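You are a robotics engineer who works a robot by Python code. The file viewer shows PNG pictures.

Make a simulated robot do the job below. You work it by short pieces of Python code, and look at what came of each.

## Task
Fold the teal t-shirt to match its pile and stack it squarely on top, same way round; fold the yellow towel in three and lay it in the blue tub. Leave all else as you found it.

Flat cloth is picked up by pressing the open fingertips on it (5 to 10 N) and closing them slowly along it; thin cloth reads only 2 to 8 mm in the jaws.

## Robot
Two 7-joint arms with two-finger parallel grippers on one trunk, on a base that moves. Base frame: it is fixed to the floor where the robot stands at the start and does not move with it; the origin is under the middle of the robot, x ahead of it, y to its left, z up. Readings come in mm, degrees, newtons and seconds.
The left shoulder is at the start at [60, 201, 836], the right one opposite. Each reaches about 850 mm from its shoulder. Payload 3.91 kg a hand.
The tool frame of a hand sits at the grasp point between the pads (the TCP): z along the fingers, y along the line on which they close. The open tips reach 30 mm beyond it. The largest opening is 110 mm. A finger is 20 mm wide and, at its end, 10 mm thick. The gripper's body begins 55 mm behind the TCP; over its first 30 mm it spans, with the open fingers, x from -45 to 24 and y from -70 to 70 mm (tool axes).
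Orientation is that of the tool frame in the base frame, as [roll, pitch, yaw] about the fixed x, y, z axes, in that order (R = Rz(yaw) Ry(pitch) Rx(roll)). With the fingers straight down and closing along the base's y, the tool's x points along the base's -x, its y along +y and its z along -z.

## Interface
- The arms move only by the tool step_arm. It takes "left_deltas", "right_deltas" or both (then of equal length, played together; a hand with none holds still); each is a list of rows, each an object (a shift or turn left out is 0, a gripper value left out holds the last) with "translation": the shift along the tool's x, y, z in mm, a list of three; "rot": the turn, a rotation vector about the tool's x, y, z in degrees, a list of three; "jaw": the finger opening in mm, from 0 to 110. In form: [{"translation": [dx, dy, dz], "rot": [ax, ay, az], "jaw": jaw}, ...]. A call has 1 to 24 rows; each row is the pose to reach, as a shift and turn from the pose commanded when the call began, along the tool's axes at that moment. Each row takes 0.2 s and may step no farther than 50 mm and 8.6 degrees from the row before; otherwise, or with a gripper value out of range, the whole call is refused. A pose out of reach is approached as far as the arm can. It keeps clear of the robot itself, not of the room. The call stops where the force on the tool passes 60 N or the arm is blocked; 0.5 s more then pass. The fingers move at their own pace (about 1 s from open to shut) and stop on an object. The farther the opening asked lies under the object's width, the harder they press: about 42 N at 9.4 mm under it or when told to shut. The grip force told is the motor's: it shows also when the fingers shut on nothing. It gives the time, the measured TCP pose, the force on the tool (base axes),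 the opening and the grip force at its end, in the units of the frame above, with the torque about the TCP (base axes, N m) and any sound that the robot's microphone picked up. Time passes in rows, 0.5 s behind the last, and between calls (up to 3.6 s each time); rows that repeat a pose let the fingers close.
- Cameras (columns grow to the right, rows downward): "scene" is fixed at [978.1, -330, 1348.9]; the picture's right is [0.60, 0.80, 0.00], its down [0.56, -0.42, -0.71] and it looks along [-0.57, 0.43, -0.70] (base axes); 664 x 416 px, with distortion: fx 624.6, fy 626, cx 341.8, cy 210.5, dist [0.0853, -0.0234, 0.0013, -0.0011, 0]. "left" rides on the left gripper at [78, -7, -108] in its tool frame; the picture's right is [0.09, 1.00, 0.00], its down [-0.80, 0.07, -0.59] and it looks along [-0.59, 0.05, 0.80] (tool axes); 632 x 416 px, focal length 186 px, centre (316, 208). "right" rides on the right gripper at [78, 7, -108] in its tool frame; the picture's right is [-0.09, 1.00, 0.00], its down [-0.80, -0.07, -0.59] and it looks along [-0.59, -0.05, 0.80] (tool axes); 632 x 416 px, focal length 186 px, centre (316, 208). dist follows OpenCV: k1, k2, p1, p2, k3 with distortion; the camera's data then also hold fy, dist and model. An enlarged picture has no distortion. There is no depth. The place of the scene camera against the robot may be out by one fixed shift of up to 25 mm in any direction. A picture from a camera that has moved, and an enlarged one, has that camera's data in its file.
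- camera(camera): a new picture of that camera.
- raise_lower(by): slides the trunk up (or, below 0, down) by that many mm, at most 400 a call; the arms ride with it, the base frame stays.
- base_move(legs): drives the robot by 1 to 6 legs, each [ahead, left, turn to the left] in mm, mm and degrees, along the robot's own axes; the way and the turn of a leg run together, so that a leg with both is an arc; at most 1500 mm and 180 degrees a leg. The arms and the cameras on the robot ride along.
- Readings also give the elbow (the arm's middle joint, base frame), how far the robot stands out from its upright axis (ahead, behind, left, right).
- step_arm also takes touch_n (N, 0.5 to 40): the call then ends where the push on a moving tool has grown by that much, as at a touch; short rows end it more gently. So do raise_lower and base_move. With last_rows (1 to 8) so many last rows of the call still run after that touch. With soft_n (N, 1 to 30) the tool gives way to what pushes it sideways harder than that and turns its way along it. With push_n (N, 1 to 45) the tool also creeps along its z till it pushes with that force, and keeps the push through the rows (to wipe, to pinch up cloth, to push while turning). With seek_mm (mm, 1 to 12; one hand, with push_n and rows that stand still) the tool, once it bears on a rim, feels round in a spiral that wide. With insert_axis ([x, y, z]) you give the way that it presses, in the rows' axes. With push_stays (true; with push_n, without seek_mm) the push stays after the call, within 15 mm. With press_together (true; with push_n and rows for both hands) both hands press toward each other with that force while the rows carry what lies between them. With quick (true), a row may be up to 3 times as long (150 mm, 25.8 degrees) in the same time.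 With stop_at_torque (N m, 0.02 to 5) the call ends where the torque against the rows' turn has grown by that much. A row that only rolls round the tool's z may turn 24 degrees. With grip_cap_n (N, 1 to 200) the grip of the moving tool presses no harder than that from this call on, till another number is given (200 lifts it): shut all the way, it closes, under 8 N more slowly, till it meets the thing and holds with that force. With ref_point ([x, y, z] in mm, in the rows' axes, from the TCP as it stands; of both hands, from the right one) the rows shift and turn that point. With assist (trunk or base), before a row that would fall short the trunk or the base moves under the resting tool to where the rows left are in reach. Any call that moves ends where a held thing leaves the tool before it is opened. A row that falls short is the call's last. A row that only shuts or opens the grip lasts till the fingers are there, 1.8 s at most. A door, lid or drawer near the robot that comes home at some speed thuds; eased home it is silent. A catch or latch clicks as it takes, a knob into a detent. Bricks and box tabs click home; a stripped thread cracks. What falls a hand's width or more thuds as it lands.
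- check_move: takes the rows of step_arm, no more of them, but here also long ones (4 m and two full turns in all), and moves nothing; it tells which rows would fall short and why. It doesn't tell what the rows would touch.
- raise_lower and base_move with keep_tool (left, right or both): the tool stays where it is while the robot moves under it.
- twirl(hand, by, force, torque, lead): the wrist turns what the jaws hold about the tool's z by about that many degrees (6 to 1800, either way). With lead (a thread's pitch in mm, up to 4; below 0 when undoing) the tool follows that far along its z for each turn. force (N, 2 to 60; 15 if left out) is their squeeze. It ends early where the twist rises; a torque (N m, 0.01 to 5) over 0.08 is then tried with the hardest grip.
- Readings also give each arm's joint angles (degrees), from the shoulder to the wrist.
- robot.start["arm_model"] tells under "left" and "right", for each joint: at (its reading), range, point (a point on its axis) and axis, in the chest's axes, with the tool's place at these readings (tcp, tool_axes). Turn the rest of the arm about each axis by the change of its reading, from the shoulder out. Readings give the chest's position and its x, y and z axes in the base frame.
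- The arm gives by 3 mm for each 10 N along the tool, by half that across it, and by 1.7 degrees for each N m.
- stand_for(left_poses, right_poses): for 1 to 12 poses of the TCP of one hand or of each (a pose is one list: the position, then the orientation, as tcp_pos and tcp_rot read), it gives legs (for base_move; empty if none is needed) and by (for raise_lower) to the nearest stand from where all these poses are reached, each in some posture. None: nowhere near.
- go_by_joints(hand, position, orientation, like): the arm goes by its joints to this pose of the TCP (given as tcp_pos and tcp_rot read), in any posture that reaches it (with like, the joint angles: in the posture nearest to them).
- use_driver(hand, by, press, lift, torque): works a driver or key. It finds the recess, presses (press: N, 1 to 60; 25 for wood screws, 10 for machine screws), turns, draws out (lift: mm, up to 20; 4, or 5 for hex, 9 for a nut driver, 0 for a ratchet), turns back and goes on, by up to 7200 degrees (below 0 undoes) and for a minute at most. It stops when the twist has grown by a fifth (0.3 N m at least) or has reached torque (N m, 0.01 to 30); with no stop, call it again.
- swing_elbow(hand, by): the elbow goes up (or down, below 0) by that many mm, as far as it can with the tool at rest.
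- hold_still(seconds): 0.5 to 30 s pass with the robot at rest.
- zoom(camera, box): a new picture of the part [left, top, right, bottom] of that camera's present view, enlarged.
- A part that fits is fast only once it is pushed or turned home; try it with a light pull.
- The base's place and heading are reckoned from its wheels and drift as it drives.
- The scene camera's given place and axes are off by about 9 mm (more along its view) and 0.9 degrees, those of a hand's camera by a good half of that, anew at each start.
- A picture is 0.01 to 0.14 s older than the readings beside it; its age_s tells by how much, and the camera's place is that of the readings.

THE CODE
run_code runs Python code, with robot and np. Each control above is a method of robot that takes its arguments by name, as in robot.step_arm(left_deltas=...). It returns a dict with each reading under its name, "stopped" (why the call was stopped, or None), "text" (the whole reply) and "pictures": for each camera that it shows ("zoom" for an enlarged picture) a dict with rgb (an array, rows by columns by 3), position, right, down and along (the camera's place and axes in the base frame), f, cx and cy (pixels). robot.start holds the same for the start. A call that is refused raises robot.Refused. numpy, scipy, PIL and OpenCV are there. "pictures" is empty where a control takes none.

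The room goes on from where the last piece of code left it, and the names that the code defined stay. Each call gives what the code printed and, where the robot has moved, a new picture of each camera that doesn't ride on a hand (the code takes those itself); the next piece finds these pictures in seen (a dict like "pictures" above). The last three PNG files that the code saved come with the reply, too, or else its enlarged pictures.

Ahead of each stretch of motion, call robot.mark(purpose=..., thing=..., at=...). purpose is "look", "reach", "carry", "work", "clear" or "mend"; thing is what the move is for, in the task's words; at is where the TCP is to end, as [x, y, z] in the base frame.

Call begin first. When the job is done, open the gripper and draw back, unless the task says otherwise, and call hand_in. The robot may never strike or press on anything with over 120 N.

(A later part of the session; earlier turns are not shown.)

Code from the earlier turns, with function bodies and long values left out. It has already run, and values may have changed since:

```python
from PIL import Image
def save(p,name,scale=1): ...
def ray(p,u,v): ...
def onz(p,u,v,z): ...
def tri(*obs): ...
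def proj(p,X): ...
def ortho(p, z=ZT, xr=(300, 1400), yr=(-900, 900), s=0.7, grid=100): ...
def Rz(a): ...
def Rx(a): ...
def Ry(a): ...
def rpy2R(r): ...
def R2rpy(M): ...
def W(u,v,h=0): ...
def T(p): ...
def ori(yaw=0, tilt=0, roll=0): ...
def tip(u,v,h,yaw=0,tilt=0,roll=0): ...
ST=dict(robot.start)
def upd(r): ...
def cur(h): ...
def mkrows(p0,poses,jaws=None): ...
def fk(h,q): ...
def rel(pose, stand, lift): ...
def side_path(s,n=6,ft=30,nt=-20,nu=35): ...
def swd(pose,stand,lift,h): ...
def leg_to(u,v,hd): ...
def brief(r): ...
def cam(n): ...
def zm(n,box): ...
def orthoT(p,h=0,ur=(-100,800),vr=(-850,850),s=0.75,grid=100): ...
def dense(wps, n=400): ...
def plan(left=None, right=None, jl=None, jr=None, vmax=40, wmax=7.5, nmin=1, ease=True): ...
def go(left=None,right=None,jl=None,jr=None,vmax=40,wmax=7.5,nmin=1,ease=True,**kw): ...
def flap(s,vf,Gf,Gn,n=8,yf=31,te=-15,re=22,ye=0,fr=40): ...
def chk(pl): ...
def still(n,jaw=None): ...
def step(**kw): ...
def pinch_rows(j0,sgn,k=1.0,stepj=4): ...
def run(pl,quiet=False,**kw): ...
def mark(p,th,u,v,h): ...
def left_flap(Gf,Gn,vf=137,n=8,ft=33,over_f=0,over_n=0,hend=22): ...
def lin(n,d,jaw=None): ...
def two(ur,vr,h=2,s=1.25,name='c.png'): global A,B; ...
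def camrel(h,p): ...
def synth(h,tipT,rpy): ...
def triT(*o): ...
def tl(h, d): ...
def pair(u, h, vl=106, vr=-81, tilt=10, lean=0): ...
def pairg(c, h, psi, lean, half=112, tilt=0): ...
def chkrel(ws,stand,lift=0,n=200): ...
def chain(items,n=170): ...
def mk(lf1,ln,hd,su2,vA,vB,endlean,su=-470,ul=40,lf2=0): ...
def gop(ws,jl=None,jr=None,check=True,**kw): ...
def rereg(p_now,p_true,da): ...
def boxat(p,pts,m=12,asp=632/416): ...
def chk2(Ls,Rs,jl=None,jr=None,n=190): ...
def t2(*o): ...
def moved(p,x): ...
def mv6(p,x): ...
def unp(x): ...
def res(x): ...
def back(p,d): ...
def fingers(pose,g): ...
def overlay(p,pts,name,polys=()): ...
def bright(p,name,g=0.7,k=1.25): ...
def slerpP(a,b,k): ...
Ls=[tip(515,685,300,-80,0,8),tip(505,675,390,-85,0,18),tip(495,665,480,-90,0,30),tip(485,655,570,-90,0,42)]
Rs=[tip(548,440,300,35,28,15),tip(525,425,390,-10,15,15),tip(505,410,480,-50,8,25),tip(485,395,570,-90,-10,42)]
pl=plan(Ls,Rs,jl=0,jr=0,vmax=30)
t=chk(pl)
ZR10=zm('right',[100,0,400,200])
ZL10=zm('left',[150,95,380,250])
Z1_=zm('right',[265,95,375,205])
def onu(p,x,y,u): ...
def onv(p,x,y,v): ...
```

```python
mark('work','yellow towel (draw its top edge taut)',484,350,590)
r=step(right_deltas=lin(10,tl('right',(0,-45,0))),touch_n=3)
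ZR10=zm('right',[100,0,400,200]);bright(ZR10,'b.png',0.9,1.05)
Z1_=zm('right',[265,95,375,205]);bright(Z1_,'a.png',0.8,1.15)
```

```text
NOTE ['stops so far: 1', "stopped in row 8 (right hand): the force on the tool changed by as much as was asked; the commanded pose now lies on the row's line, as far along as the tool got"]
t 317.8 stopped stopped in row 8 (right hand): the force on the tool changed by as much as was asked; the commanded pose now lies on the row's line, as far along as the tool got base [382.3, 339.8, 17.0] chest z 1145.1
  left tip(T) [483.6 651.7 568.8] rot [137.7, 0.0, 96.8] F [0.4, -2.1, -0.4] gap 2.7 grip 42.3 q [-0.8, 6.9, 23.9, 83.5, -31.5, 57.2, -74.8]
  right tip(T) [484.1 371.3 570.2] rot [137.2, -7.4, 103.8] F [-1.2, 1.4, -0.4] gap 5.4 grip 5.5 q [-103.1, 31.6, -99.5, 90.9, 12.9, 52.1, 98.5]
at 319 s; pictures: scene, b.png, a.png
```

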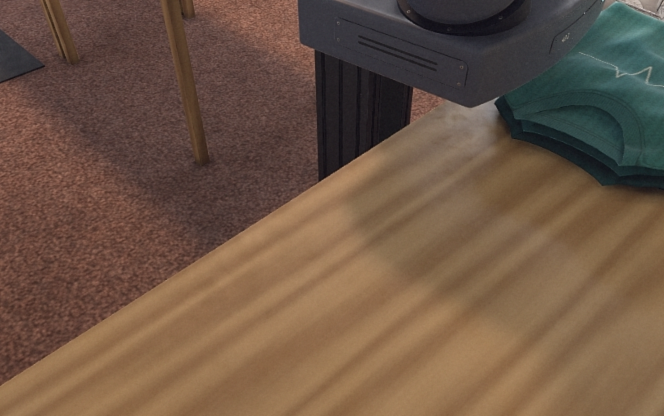

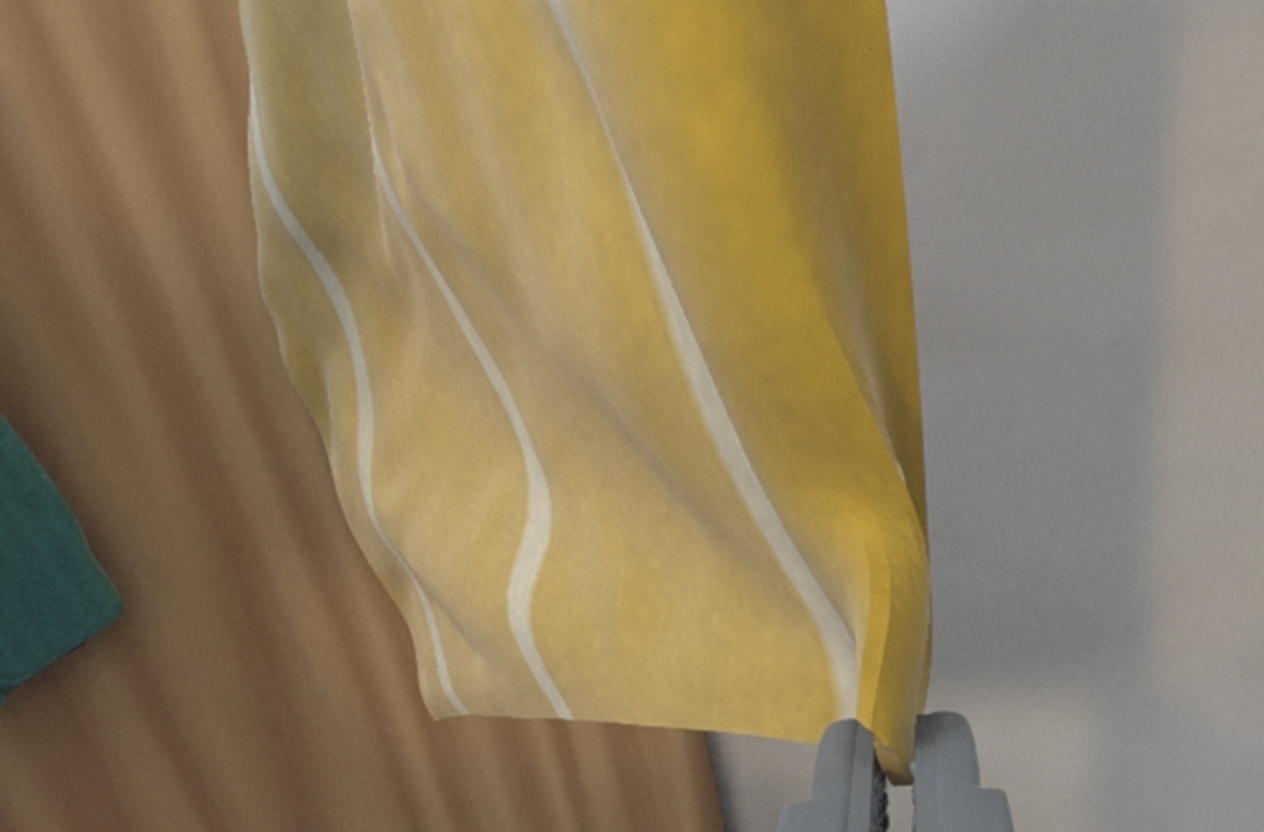

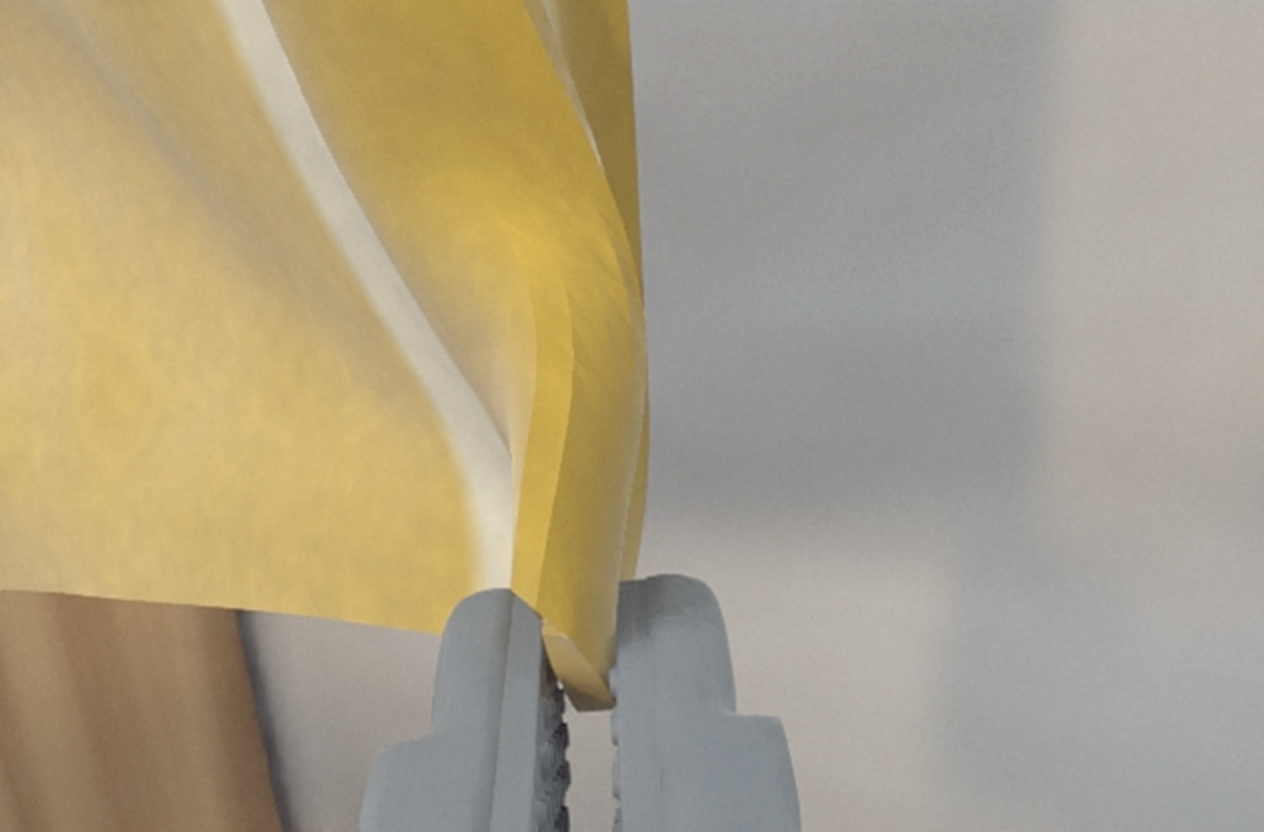

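```python
mark('carry','yellow towel (to the free middle of the table)',500,170,590)
r=upd(robot.base_move(legs=[leg_to(-10,0,0)]));brief(r);print(T(ST['right_elbow']))
A=cam('left');B=cam('right')
im=Image.new('RGB',(1264,416));im.paste(Image.fromarray(A['rgb']),(0,0));im.paste(Image.fromarray(B['rgb']),(632,0));im=im.resize((1896,624));im.save('c.png')
```

```text
t 321.7 stopped None base [444.9, -58.2, 6.8] chest z 1145.1
  left tip(T) [536.1 161.2 568.8] rot [137.6, 0.1, 86.6] F [0.0, -2.0, -0.2] gap 2.7 grip 42.1 q [-0.7, 6.9, 23.9, 83.5, -31.6, 57.1, -74.6]
  right tip(T) [ 486.3 -114.7  570.1] rot [137.2, -7.4, 93.5] F [-0.5, 1.5, -0.1] gap 5.4 grip 4.5 q [-103.0, 31.7, -99.4, 90.9, 12.9, 52.1, 98.5]
[  13.53483743 -143.10414622  712.        ]
at 322 s; pictures: scene, c.png
```

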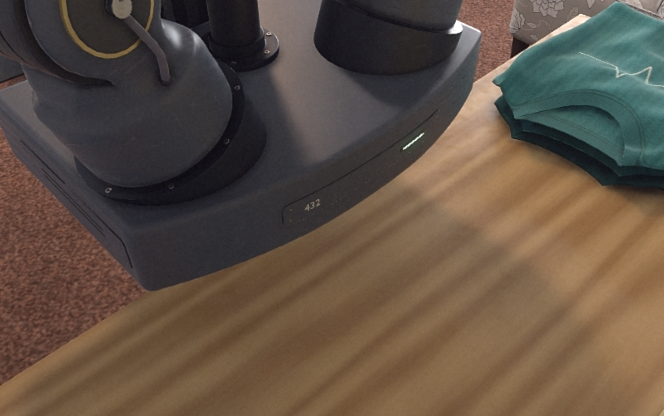

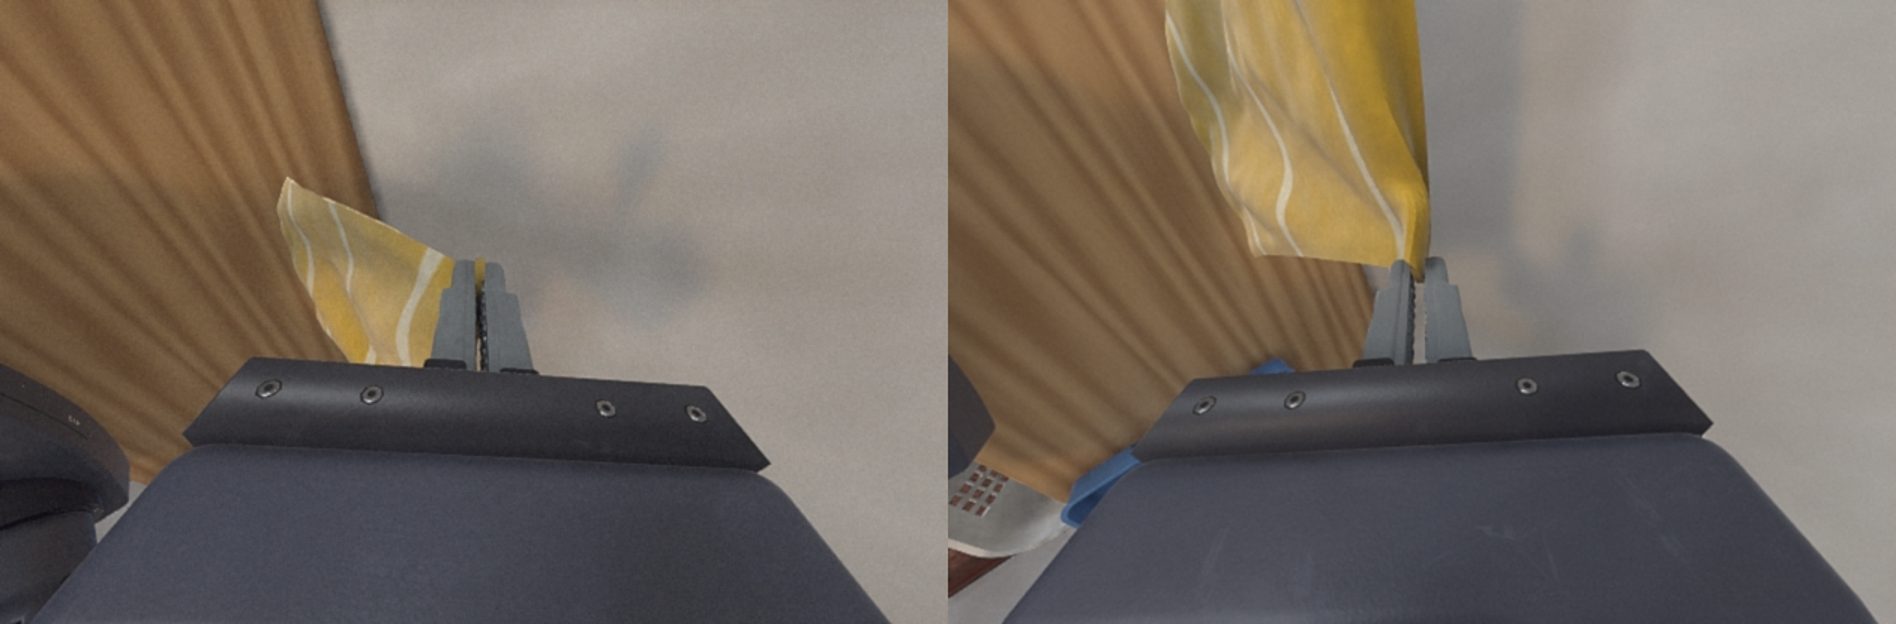

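```python
def pp(u,h,lean,vl=162,vr=-115): return tip(u,vl,h,-90,0,lean),tip(u,vr,h,-90,-10,lean)
ws=[pp(555,560,45),pp(545,515,42),pp(470,445,32),pp(400,380,20),pp(350,335,12)]
w2=[pp(200,185,30),pp(70,62,45),pp(12,20,52)]
print(chain([(w,(-10,0,0),0) for w in ws]+[(ws[-1],(-170,0,0),0),(ws[-1],(-330,0,0),0)]+[(w,(-330,0,0),0) for w in w2]))
print(chain([(w,(-10,0,0),0) for w in ws]+[(ws[-1],(-170,0,0),0),(ws[-1],(-300,0,0),0)]+[(w,(-300,0,0),0) for w in w2]))
print(chain([(w,(-10,0,0),0) for w in ws]+[(ws[-1],(-170,0,0),0),(ws[-1],(-360,0,0),0)]+[(w,(-360,0,0),0) for w in w2]))
```

```text
left hand would fall short: row 10 (row 10: the arm would meet the robot's body; short by 66.0 mm and 7.0 degrees; the last pose is in reach with the trunk moved by -350. | right hand would fall short: row 10 (row 10: the arm would meet the robot's body; short by 62.0 mm and 6.0 degrees; the last pose is in reach with the trunk moved by -350
left hand would fall short: row 9, 10 (row 9: joint 5 at its end (1 is at the shoulder); short by 30.0 mm and 2.0 degrees; the last pose is in reach with the trunk moved  | right hand would fall short: row 9, 10 (row 9: the arm would meet the robot's body; short by 13.0 mm and 1.0 degrees; the last pose is in reach with the trunk moved by -4
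left hand would fall short: row 10 (row 10: the arm would meet the robot's body; short by 36.0 mm and 3.0 degrees; the last pose is in reach with the trunk moved by -100. | right hand would fall short: row 10 (row 10: the arm would meet the robot's body; short by 33.0 mm and 3.0 degrees; the last pose is in reach with the trunk moved by -100
at 324 s; pictures: scene
```

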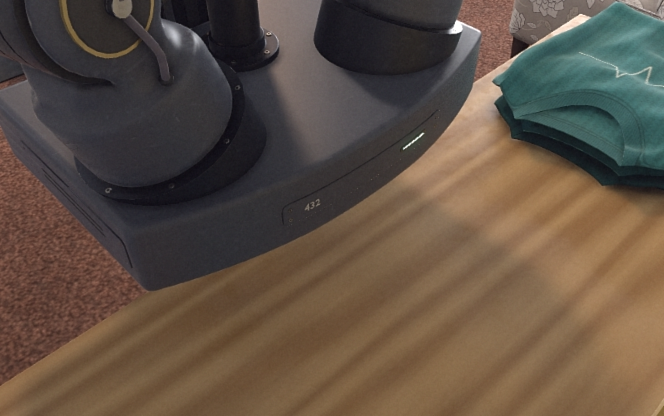

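```python
ws=[pp(605,560,48),pp(602,515,46),pp(530,447,40),pp(465,388,33),pp(410,340,28)]
w2=[pp(260,195,36),pp(125,65,44),pp(68,20,48)]
t=chain([(w,(-10,0,0),0) for w in ws]+[(ws[-1],(-170,0,0),0),(ws[-1],(-355,0,0),0)]+[(w,(-355,0,0),0) for w in w2]);print(t)
if t.startswith('every'):
    mark('work','yellow towel (lay it out flat)',400,162,365)
    r=gop(ws,vmax=25)
    A=cam('left');B=cam('right')
    im=Image.new('RGB',(1264,416));im.paste(Image.fromarray(A['rgb']),(0,0));im.paste(Image.fromarray(B['rgb']),(632,0));im=im.resize((1896,624));im.save('c.png')
```

```text
every row is in reach
NOTE ['stops so far: 1']
t 328.2 stopped None base [444.9, -58.3, 6.8] chest z 1145.1
  left tip(T) [410.1 162.1 340.1] rot [151.9, -0.1, 96.8] F [-0.1, -0.6, 0.0] gap 2.7 grip 42.1 q [-4.1, 2.8, 16.4, 125.7, -46.7, 39.5, -40.8]
  right tip(T) [ 410.1 -114.8  340.1] rot [151.5, -8.8, 101.6] F [-0.6, 0.6, -0.4] gap 5.4 grip 4.3 q [-94.1, 22.7, -83.9, 125.3, 17.0, 27.4, 84.8]
at 329 s; pictures: scene, c.png
```

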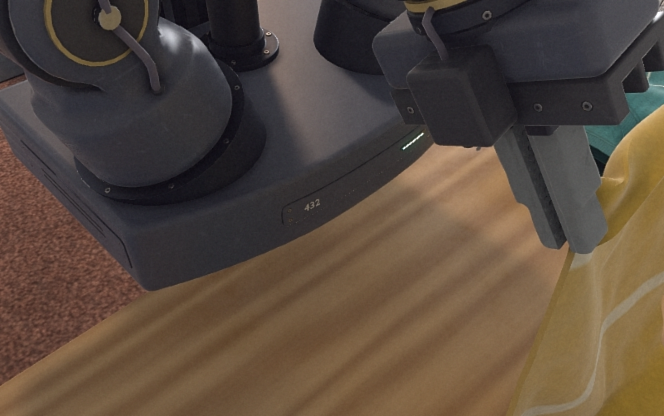

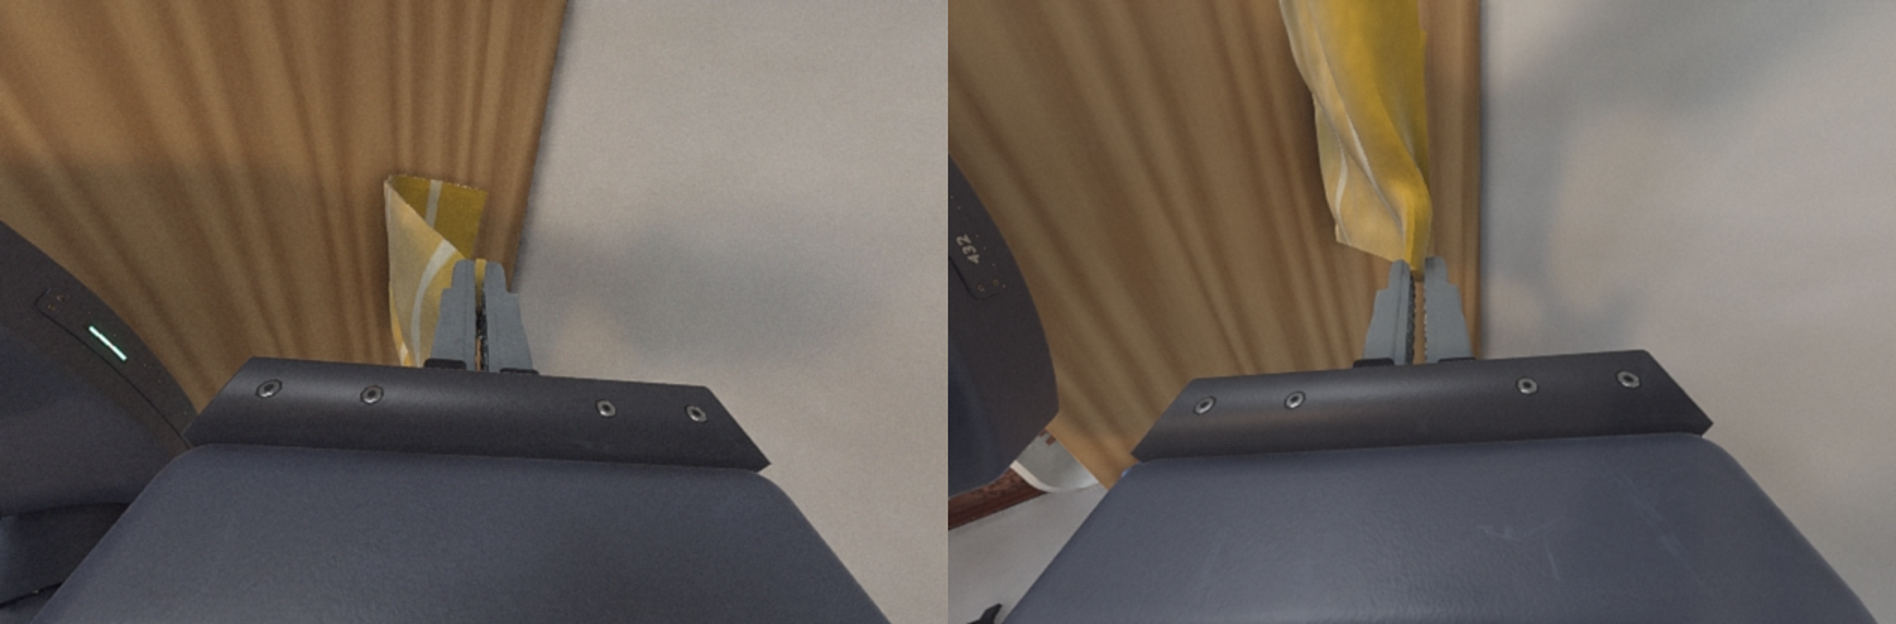

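```python
for x,y in[(488,193),(437,182),(390,177)]: print(T(onz(A,x/1.5,y/1.5,766)).round())
mark('work','yellow towel (lay it out flat)',400,162,365)
r=upd(robot.base_move(legs=[[-345,0,0]],keep_tool='both'));brief(r)
```

```text
[622. 118.   3.]
[523. 138.   3.]
[448. 146.   3.]
t 336.4 stopped None base [105.6, -93.8, 6.9] chest z 1145.1
  left tip(T) [411.2 164.2 339.9] rot [152.1, 0.0, 97.1] F [-0.2, -0.5, -0.1] gap 2.7 grip 42.1 q [-3.2, 58.0, 16.7, 39.5, -41.7, 61.8, -72.7]
  right tip(T) [ 411.9 -112.8  339.4] rot [151.7, -8.9, 101.7] F [-0.9, 0.3, -0.6] gap 5.4 grip 4.8 q [-23.5, 63.8, -46.3, 38.5, 33.4, 59.6, 81.3]
at 337 s; pictures: scene
```

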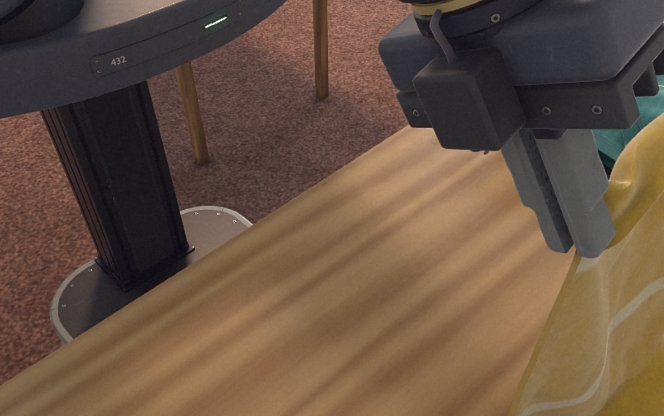

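```python
w2=[pp(270,200,36,173,-104),pp(150,72,45,184,-93),pp(88,21,52,190,-87)]
mark('work','yellow towel (lay it out flat)',65,190,40)
r=gop(w2,vmax=25)
two((0,720),(-260,300),3,1.25)
save(cam('scene'),'s.png',2)
```

```text
NOTE ['stops so far: 1']
t 342.4 stopped None base [105.6, -93.8, 6.9] chest z 1143.6
  left tip(T) [ 88.2 190.2  20.3] rot [128.0, 0.1, 96.8] F [0.4, -1.2, 0.4] gap 2.7 grip 42.0 q [-41.1, 104.4, -45.7, 127.6, 9.1, -74.2, -41.5]
  right tip(T) [ 87.7 -87.2  21.1] rot [127.5, -6.0, 104.6] F [-0.6, 0.6, -0.1] gap 5.4 grip 4.5 q [7.5, 82.3, 5.6, 125.1, 0.9, -78.5, 65.6]
at 342 s; pictures: scene, c.png, s.png
```

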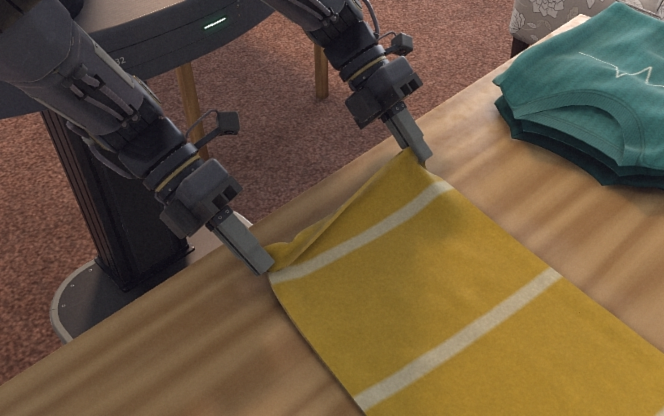

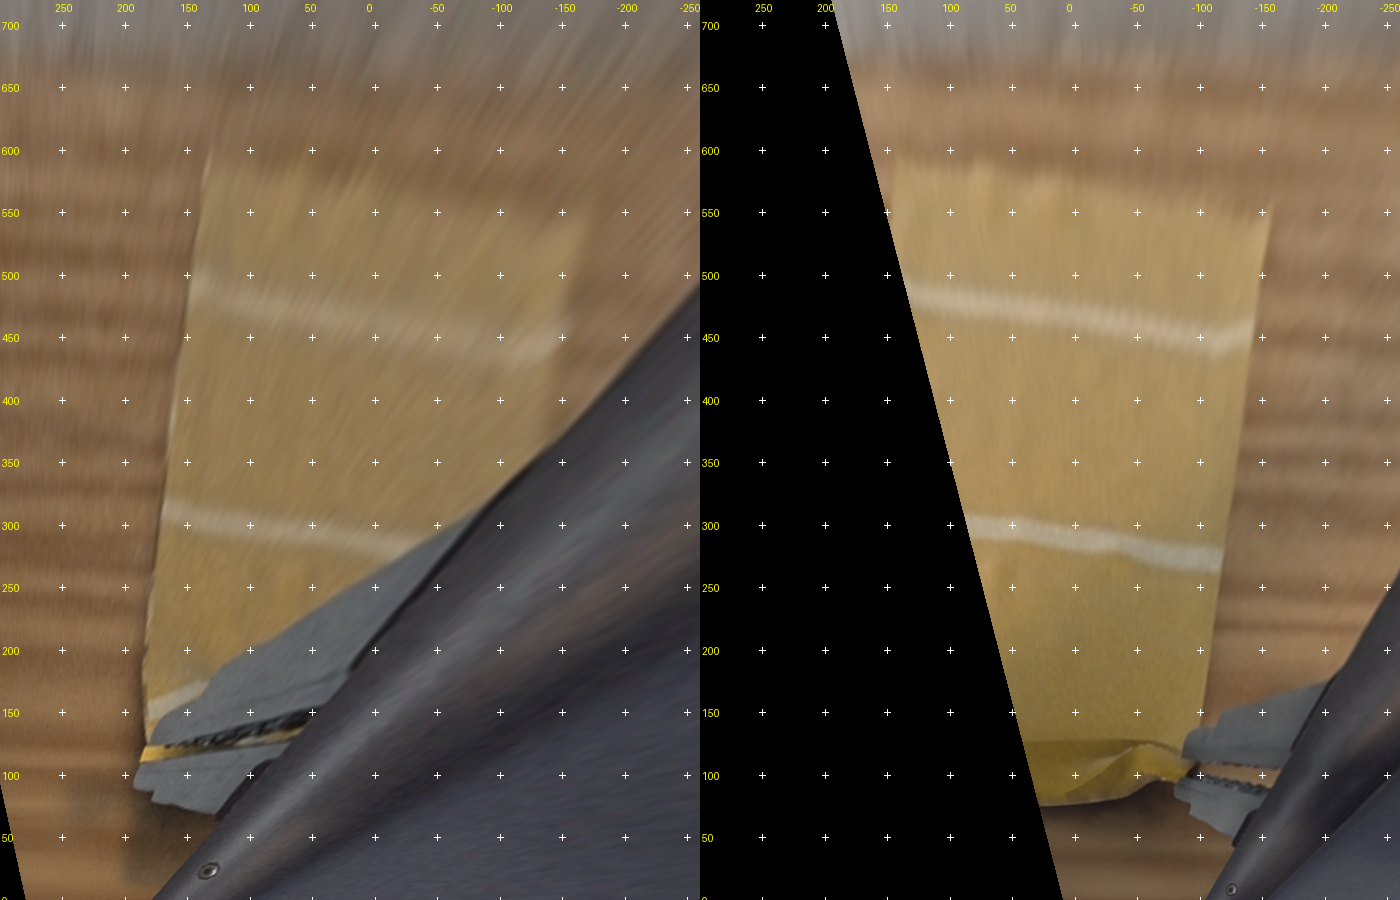

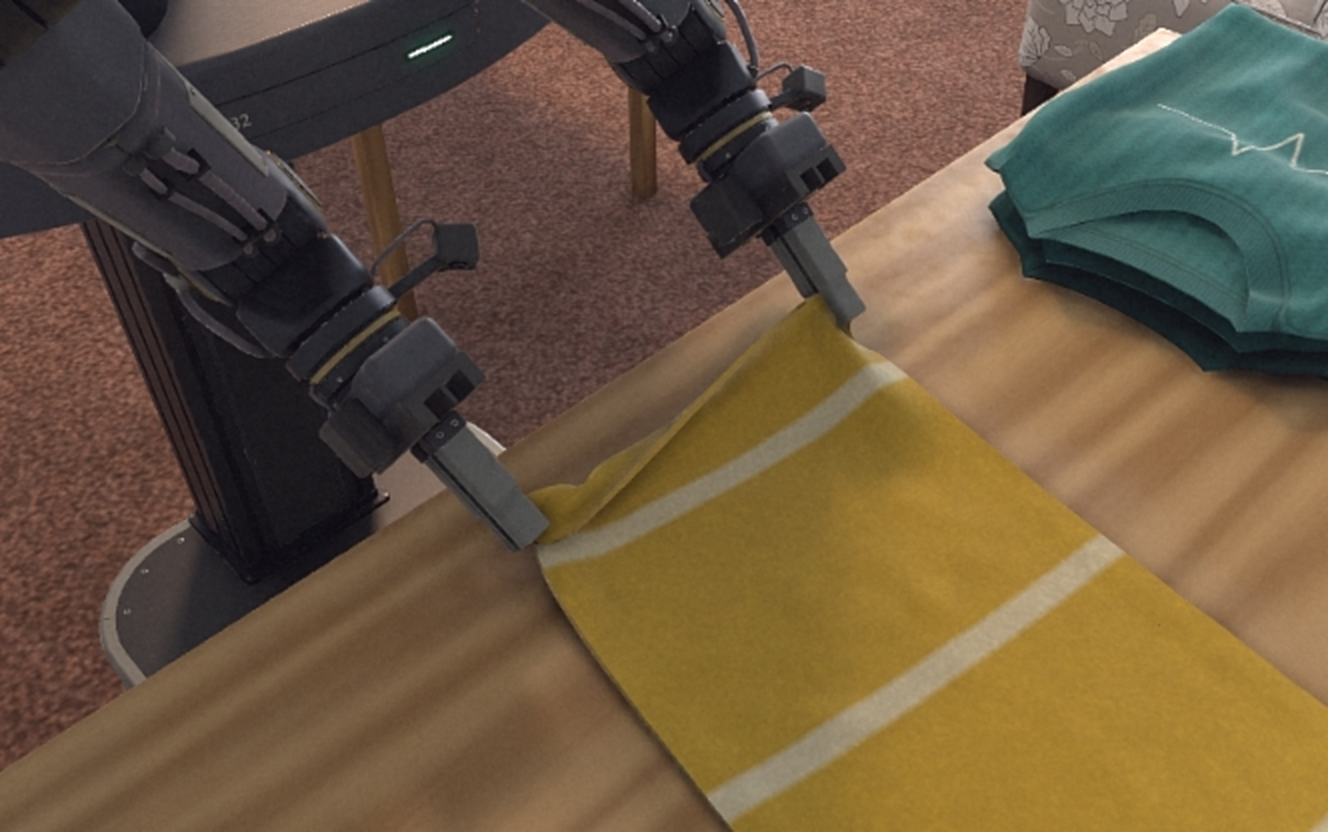

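```python
Z1_=zm('scene',[215,205,365,300]);bright(Z1_,'a.png',0.8,1.15)
Z2_=zm('right',[220,40,420,215]);bright(Z2_,'b.png',0.8,1.15)
Z3_=zm('scene',[350,115,480,200]);bright(Z3_,'c.png',0.8,1.15)
```

```text
at 342 s; pictures: a.png, b.png, c.png
```

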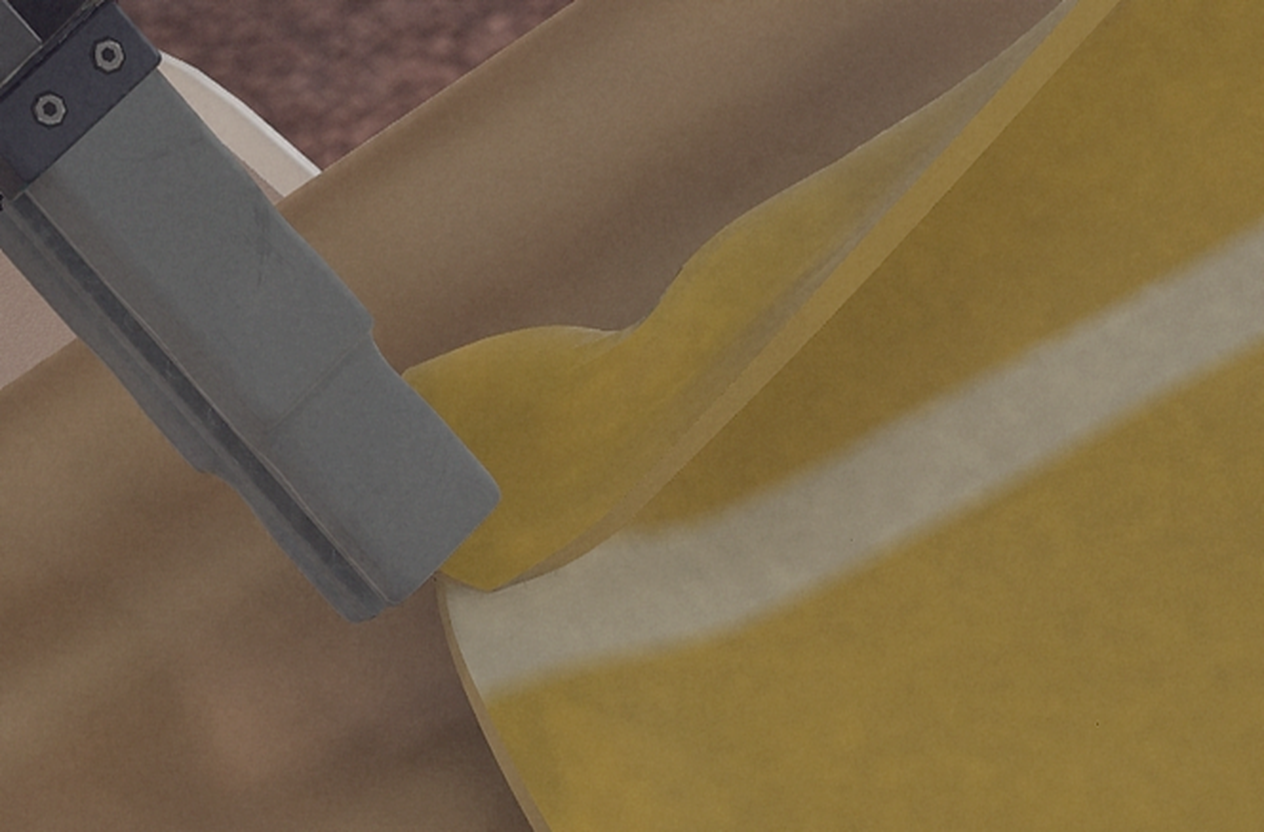

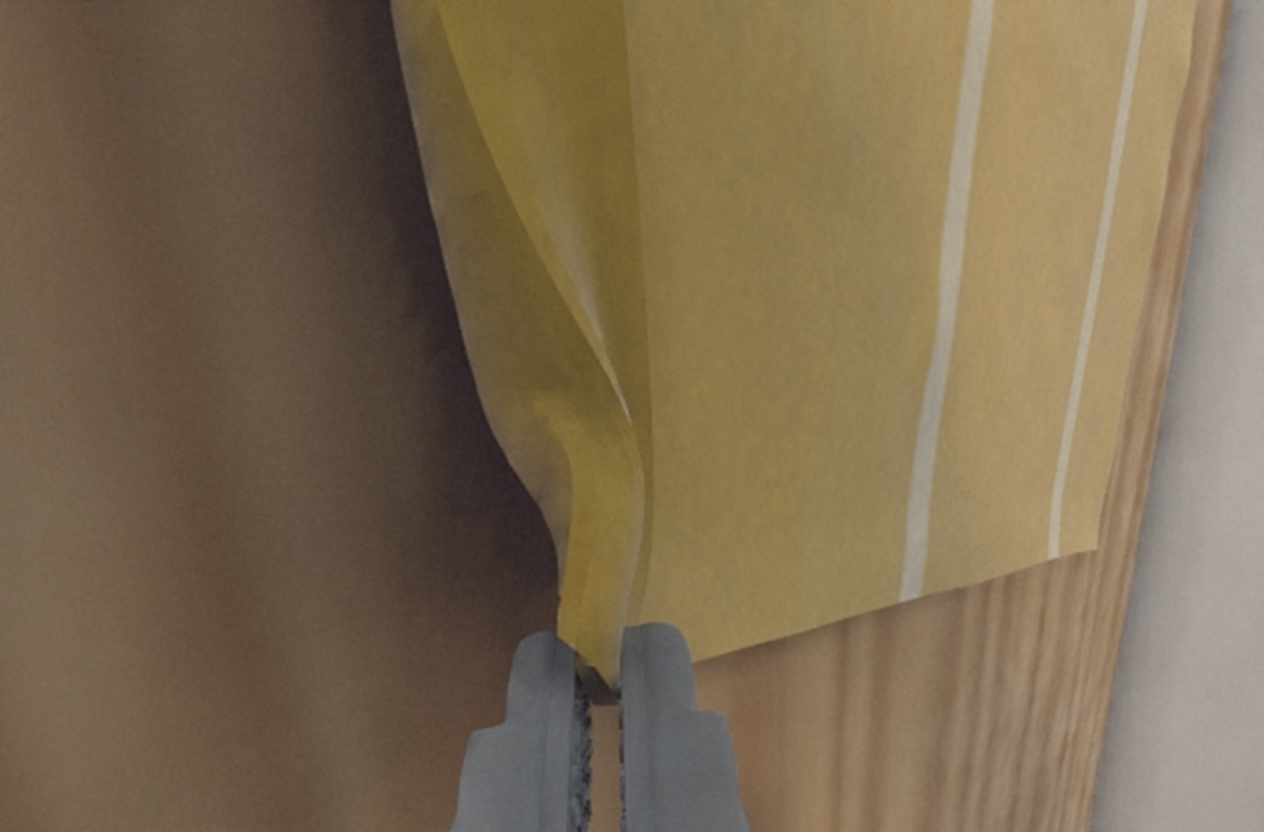

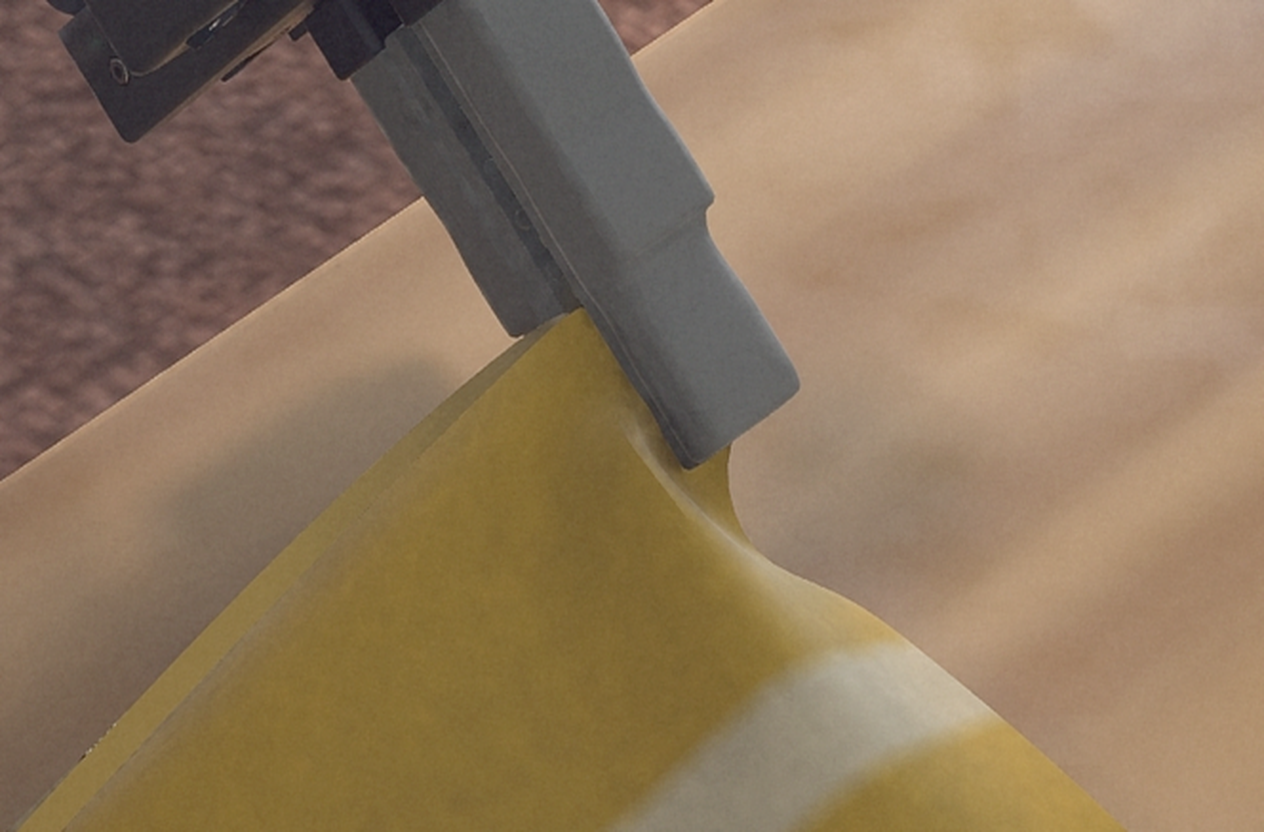

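```python
mark('clear','yellow towel (let the doubled corner go)',20,-105,60)
Rr=[{'translation':list(tl('right',d).round(1)),'jaw':j} for d,j in [((0,0,2),20),((0,0,5),28),((-4,0,7),34),((-18,-2,9),34),((-36,-8,14),34),((-48,-16,24),34)]]
r=step(right_deltas=Rr)
Z1_=zm('scene',[195,150,435,310]);bright(Z1_,'a.png',0.8,1.15)
Z2_=zm('right',[200,20,440,215]);bright(Z2_,'b.png',0.8,1.15)
```

```text
NOTE ["right hand out of reach, approached as far as the arm can: row 5 (row 5: the arm would meet the robot's body; short by 4.0 mm and 0.0 degrees)", 'stops so far: 1']
t 344.5 stopped None base [105.6, -93.8, 6.9] chest z 1143.6
  left tip(T) [ 88.2 190.5  20.6] rot [128.0, 0.1, 96.8] F [0.0, -0.2, 0.5] gap 2.7 grip 42.4 q [-41.0, 104.4, -45.8, 127.6, 9.1, -74.2, -41.5]
  right tip(T) [ 55.5 -93.1  33.2] rot [127.6, -6.1, 104.7] F [-0.4, -0.2, -0.3] gap 34.3 grip 0.0 q [8.1, 83.1, 5.1, 131.1, 0.0, -85.1, 65.7]
at 345 s; pictures: scene, a.png, b.png
```

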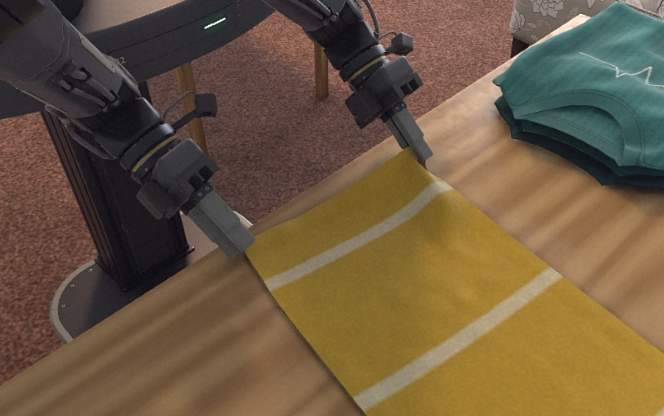

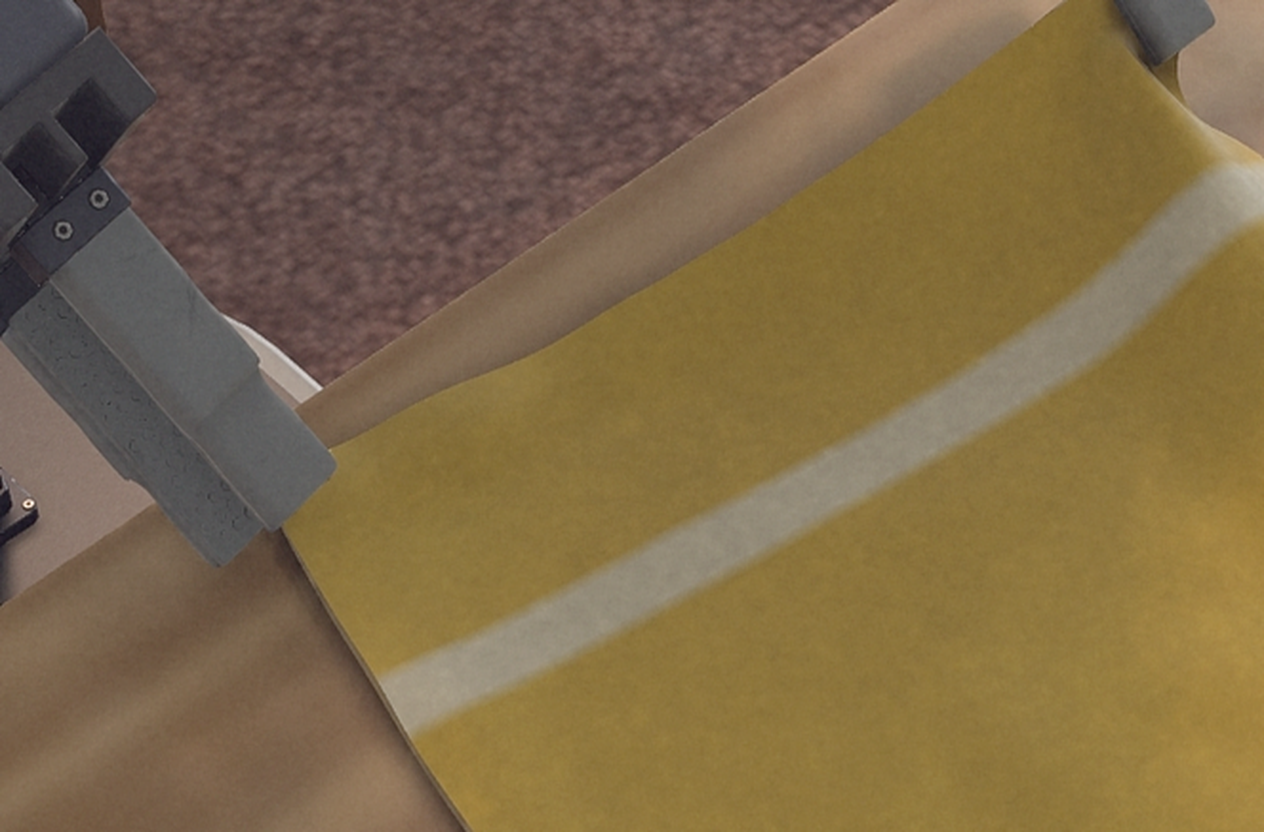

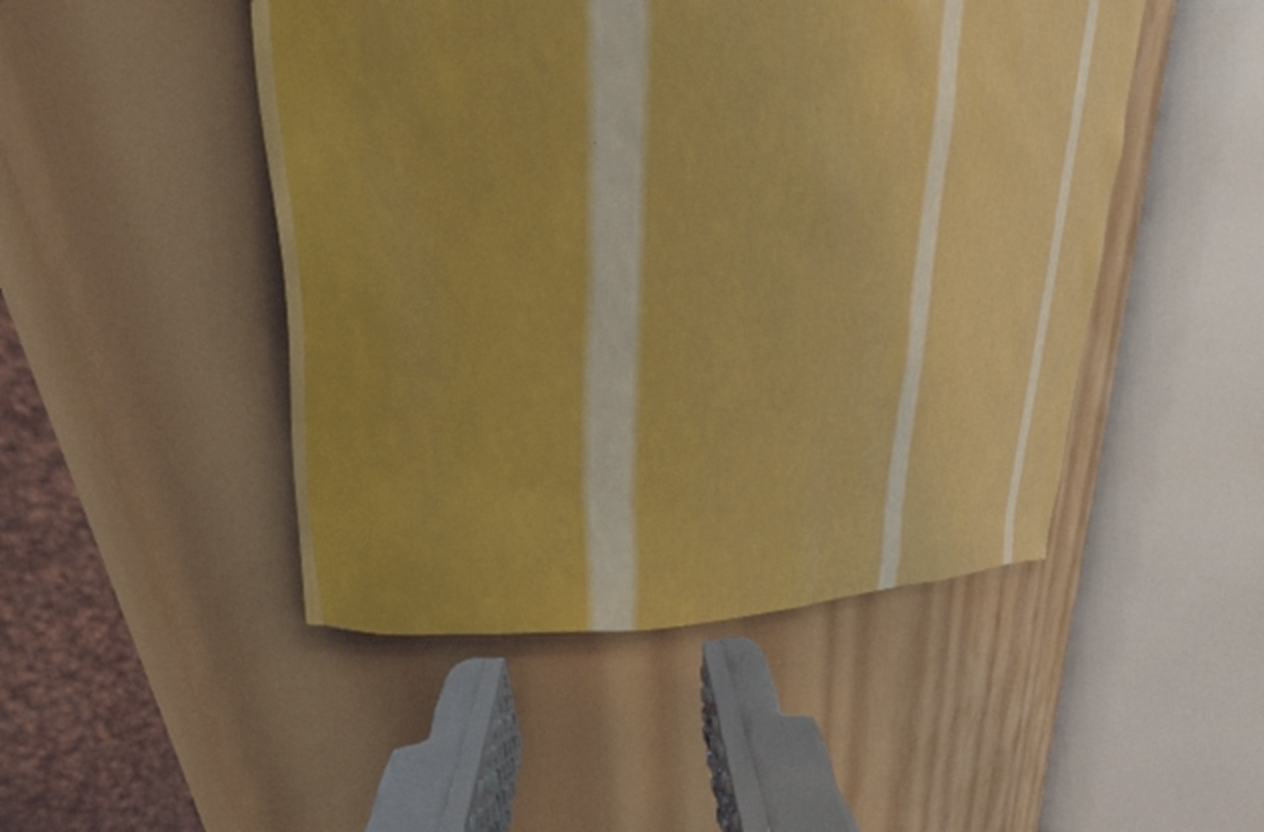

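```python
S=cam('scene');B=cam('right');A=cam('left')
def oz(p,x,y,h=3,k=2): return T(onz(p,x/k,y/k,763+h)).round(1)
print('R cam corner',oz(Z2_,318,624),'edge',oz(Z2_,285,250),oz(Z2_,268,10),'stripe1',oz(Z2_,590,631),oz(Z2_,635,630),'s2',oz(Z2_,887,588),'s3',oz(Z2_,1008,563),'far',oz(Z2_,1045,558))
a=orthoT(S,h=3,ur=(-30,480),vr=(-200,260),s=2,grid=50);a.save('c.png')
```

```text
R cam corner [ 13.7 -69.3   3. ] edge [ 23.8 -14.5   3. ] [29.8 14.   3. ] stripe1 [ 83.8 -88.2   3. ] [101.3 -92.4   3. ] s2 [ 272.1 -117.5    3. ] s3 [ 457.3 -141.9    3. ] far [ 549.4 -155.9    3. ]
at 345 s; pictures: c.png
```

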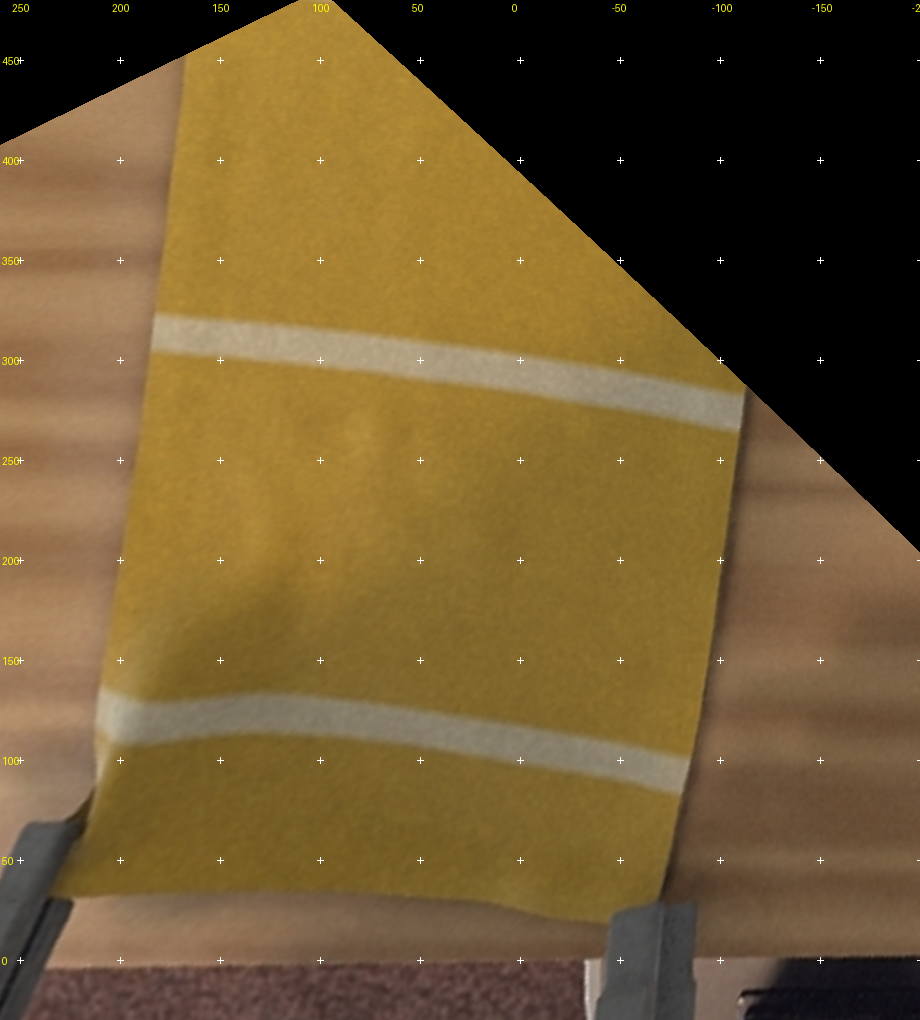

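```python
Rs=[tip(45,-75,42,-96,-4,28),tip(33,-61,22,-100,0,6),tip(32,-60,7,-100,0,4)]
pl=plan(None,Rs,jr=46,vmax=25);t=chk(pl);print(t)
if t.startswith('every'):
    mark('reach','yellow towel (near right corner)',32,-60,32)
    run(pl)
    Z2_=zm('right',[220,110,420,240]);bright(Z2_,'b.png',0.8,1.15)
    Z1_=zm('scene',[195,190,345,290]);bright(Z1_,'a.png',0.8,1.15)
```

```text
every row is in reach
NOTE ['stops so far: 1']
t 347.1 stopped None base [105.6, -93.8, 6.9] chest z 1144.9
  left tip(T) [ 88.2 190.5  20.6] rot [128.0, 0.1, 96.8] F [0.2, -0.3, 0.7] gap 2.7 grip 41.9 q [-40.9, 104.6, -45.7, 127.4, 9.2, -74.3, -41.5]
  right tip(T) [ 32.1 -59.7   6.8] rot [176.0, -0.2, 86.7] F [-0.7, -0.3, -0.3] gap 46.4 grip 0.1 q [5.1, 71.8, 24.0, 111.6, 83.7, -43.8, 18.7]
at 347 s; pictures: scene, b.png, a.png
```

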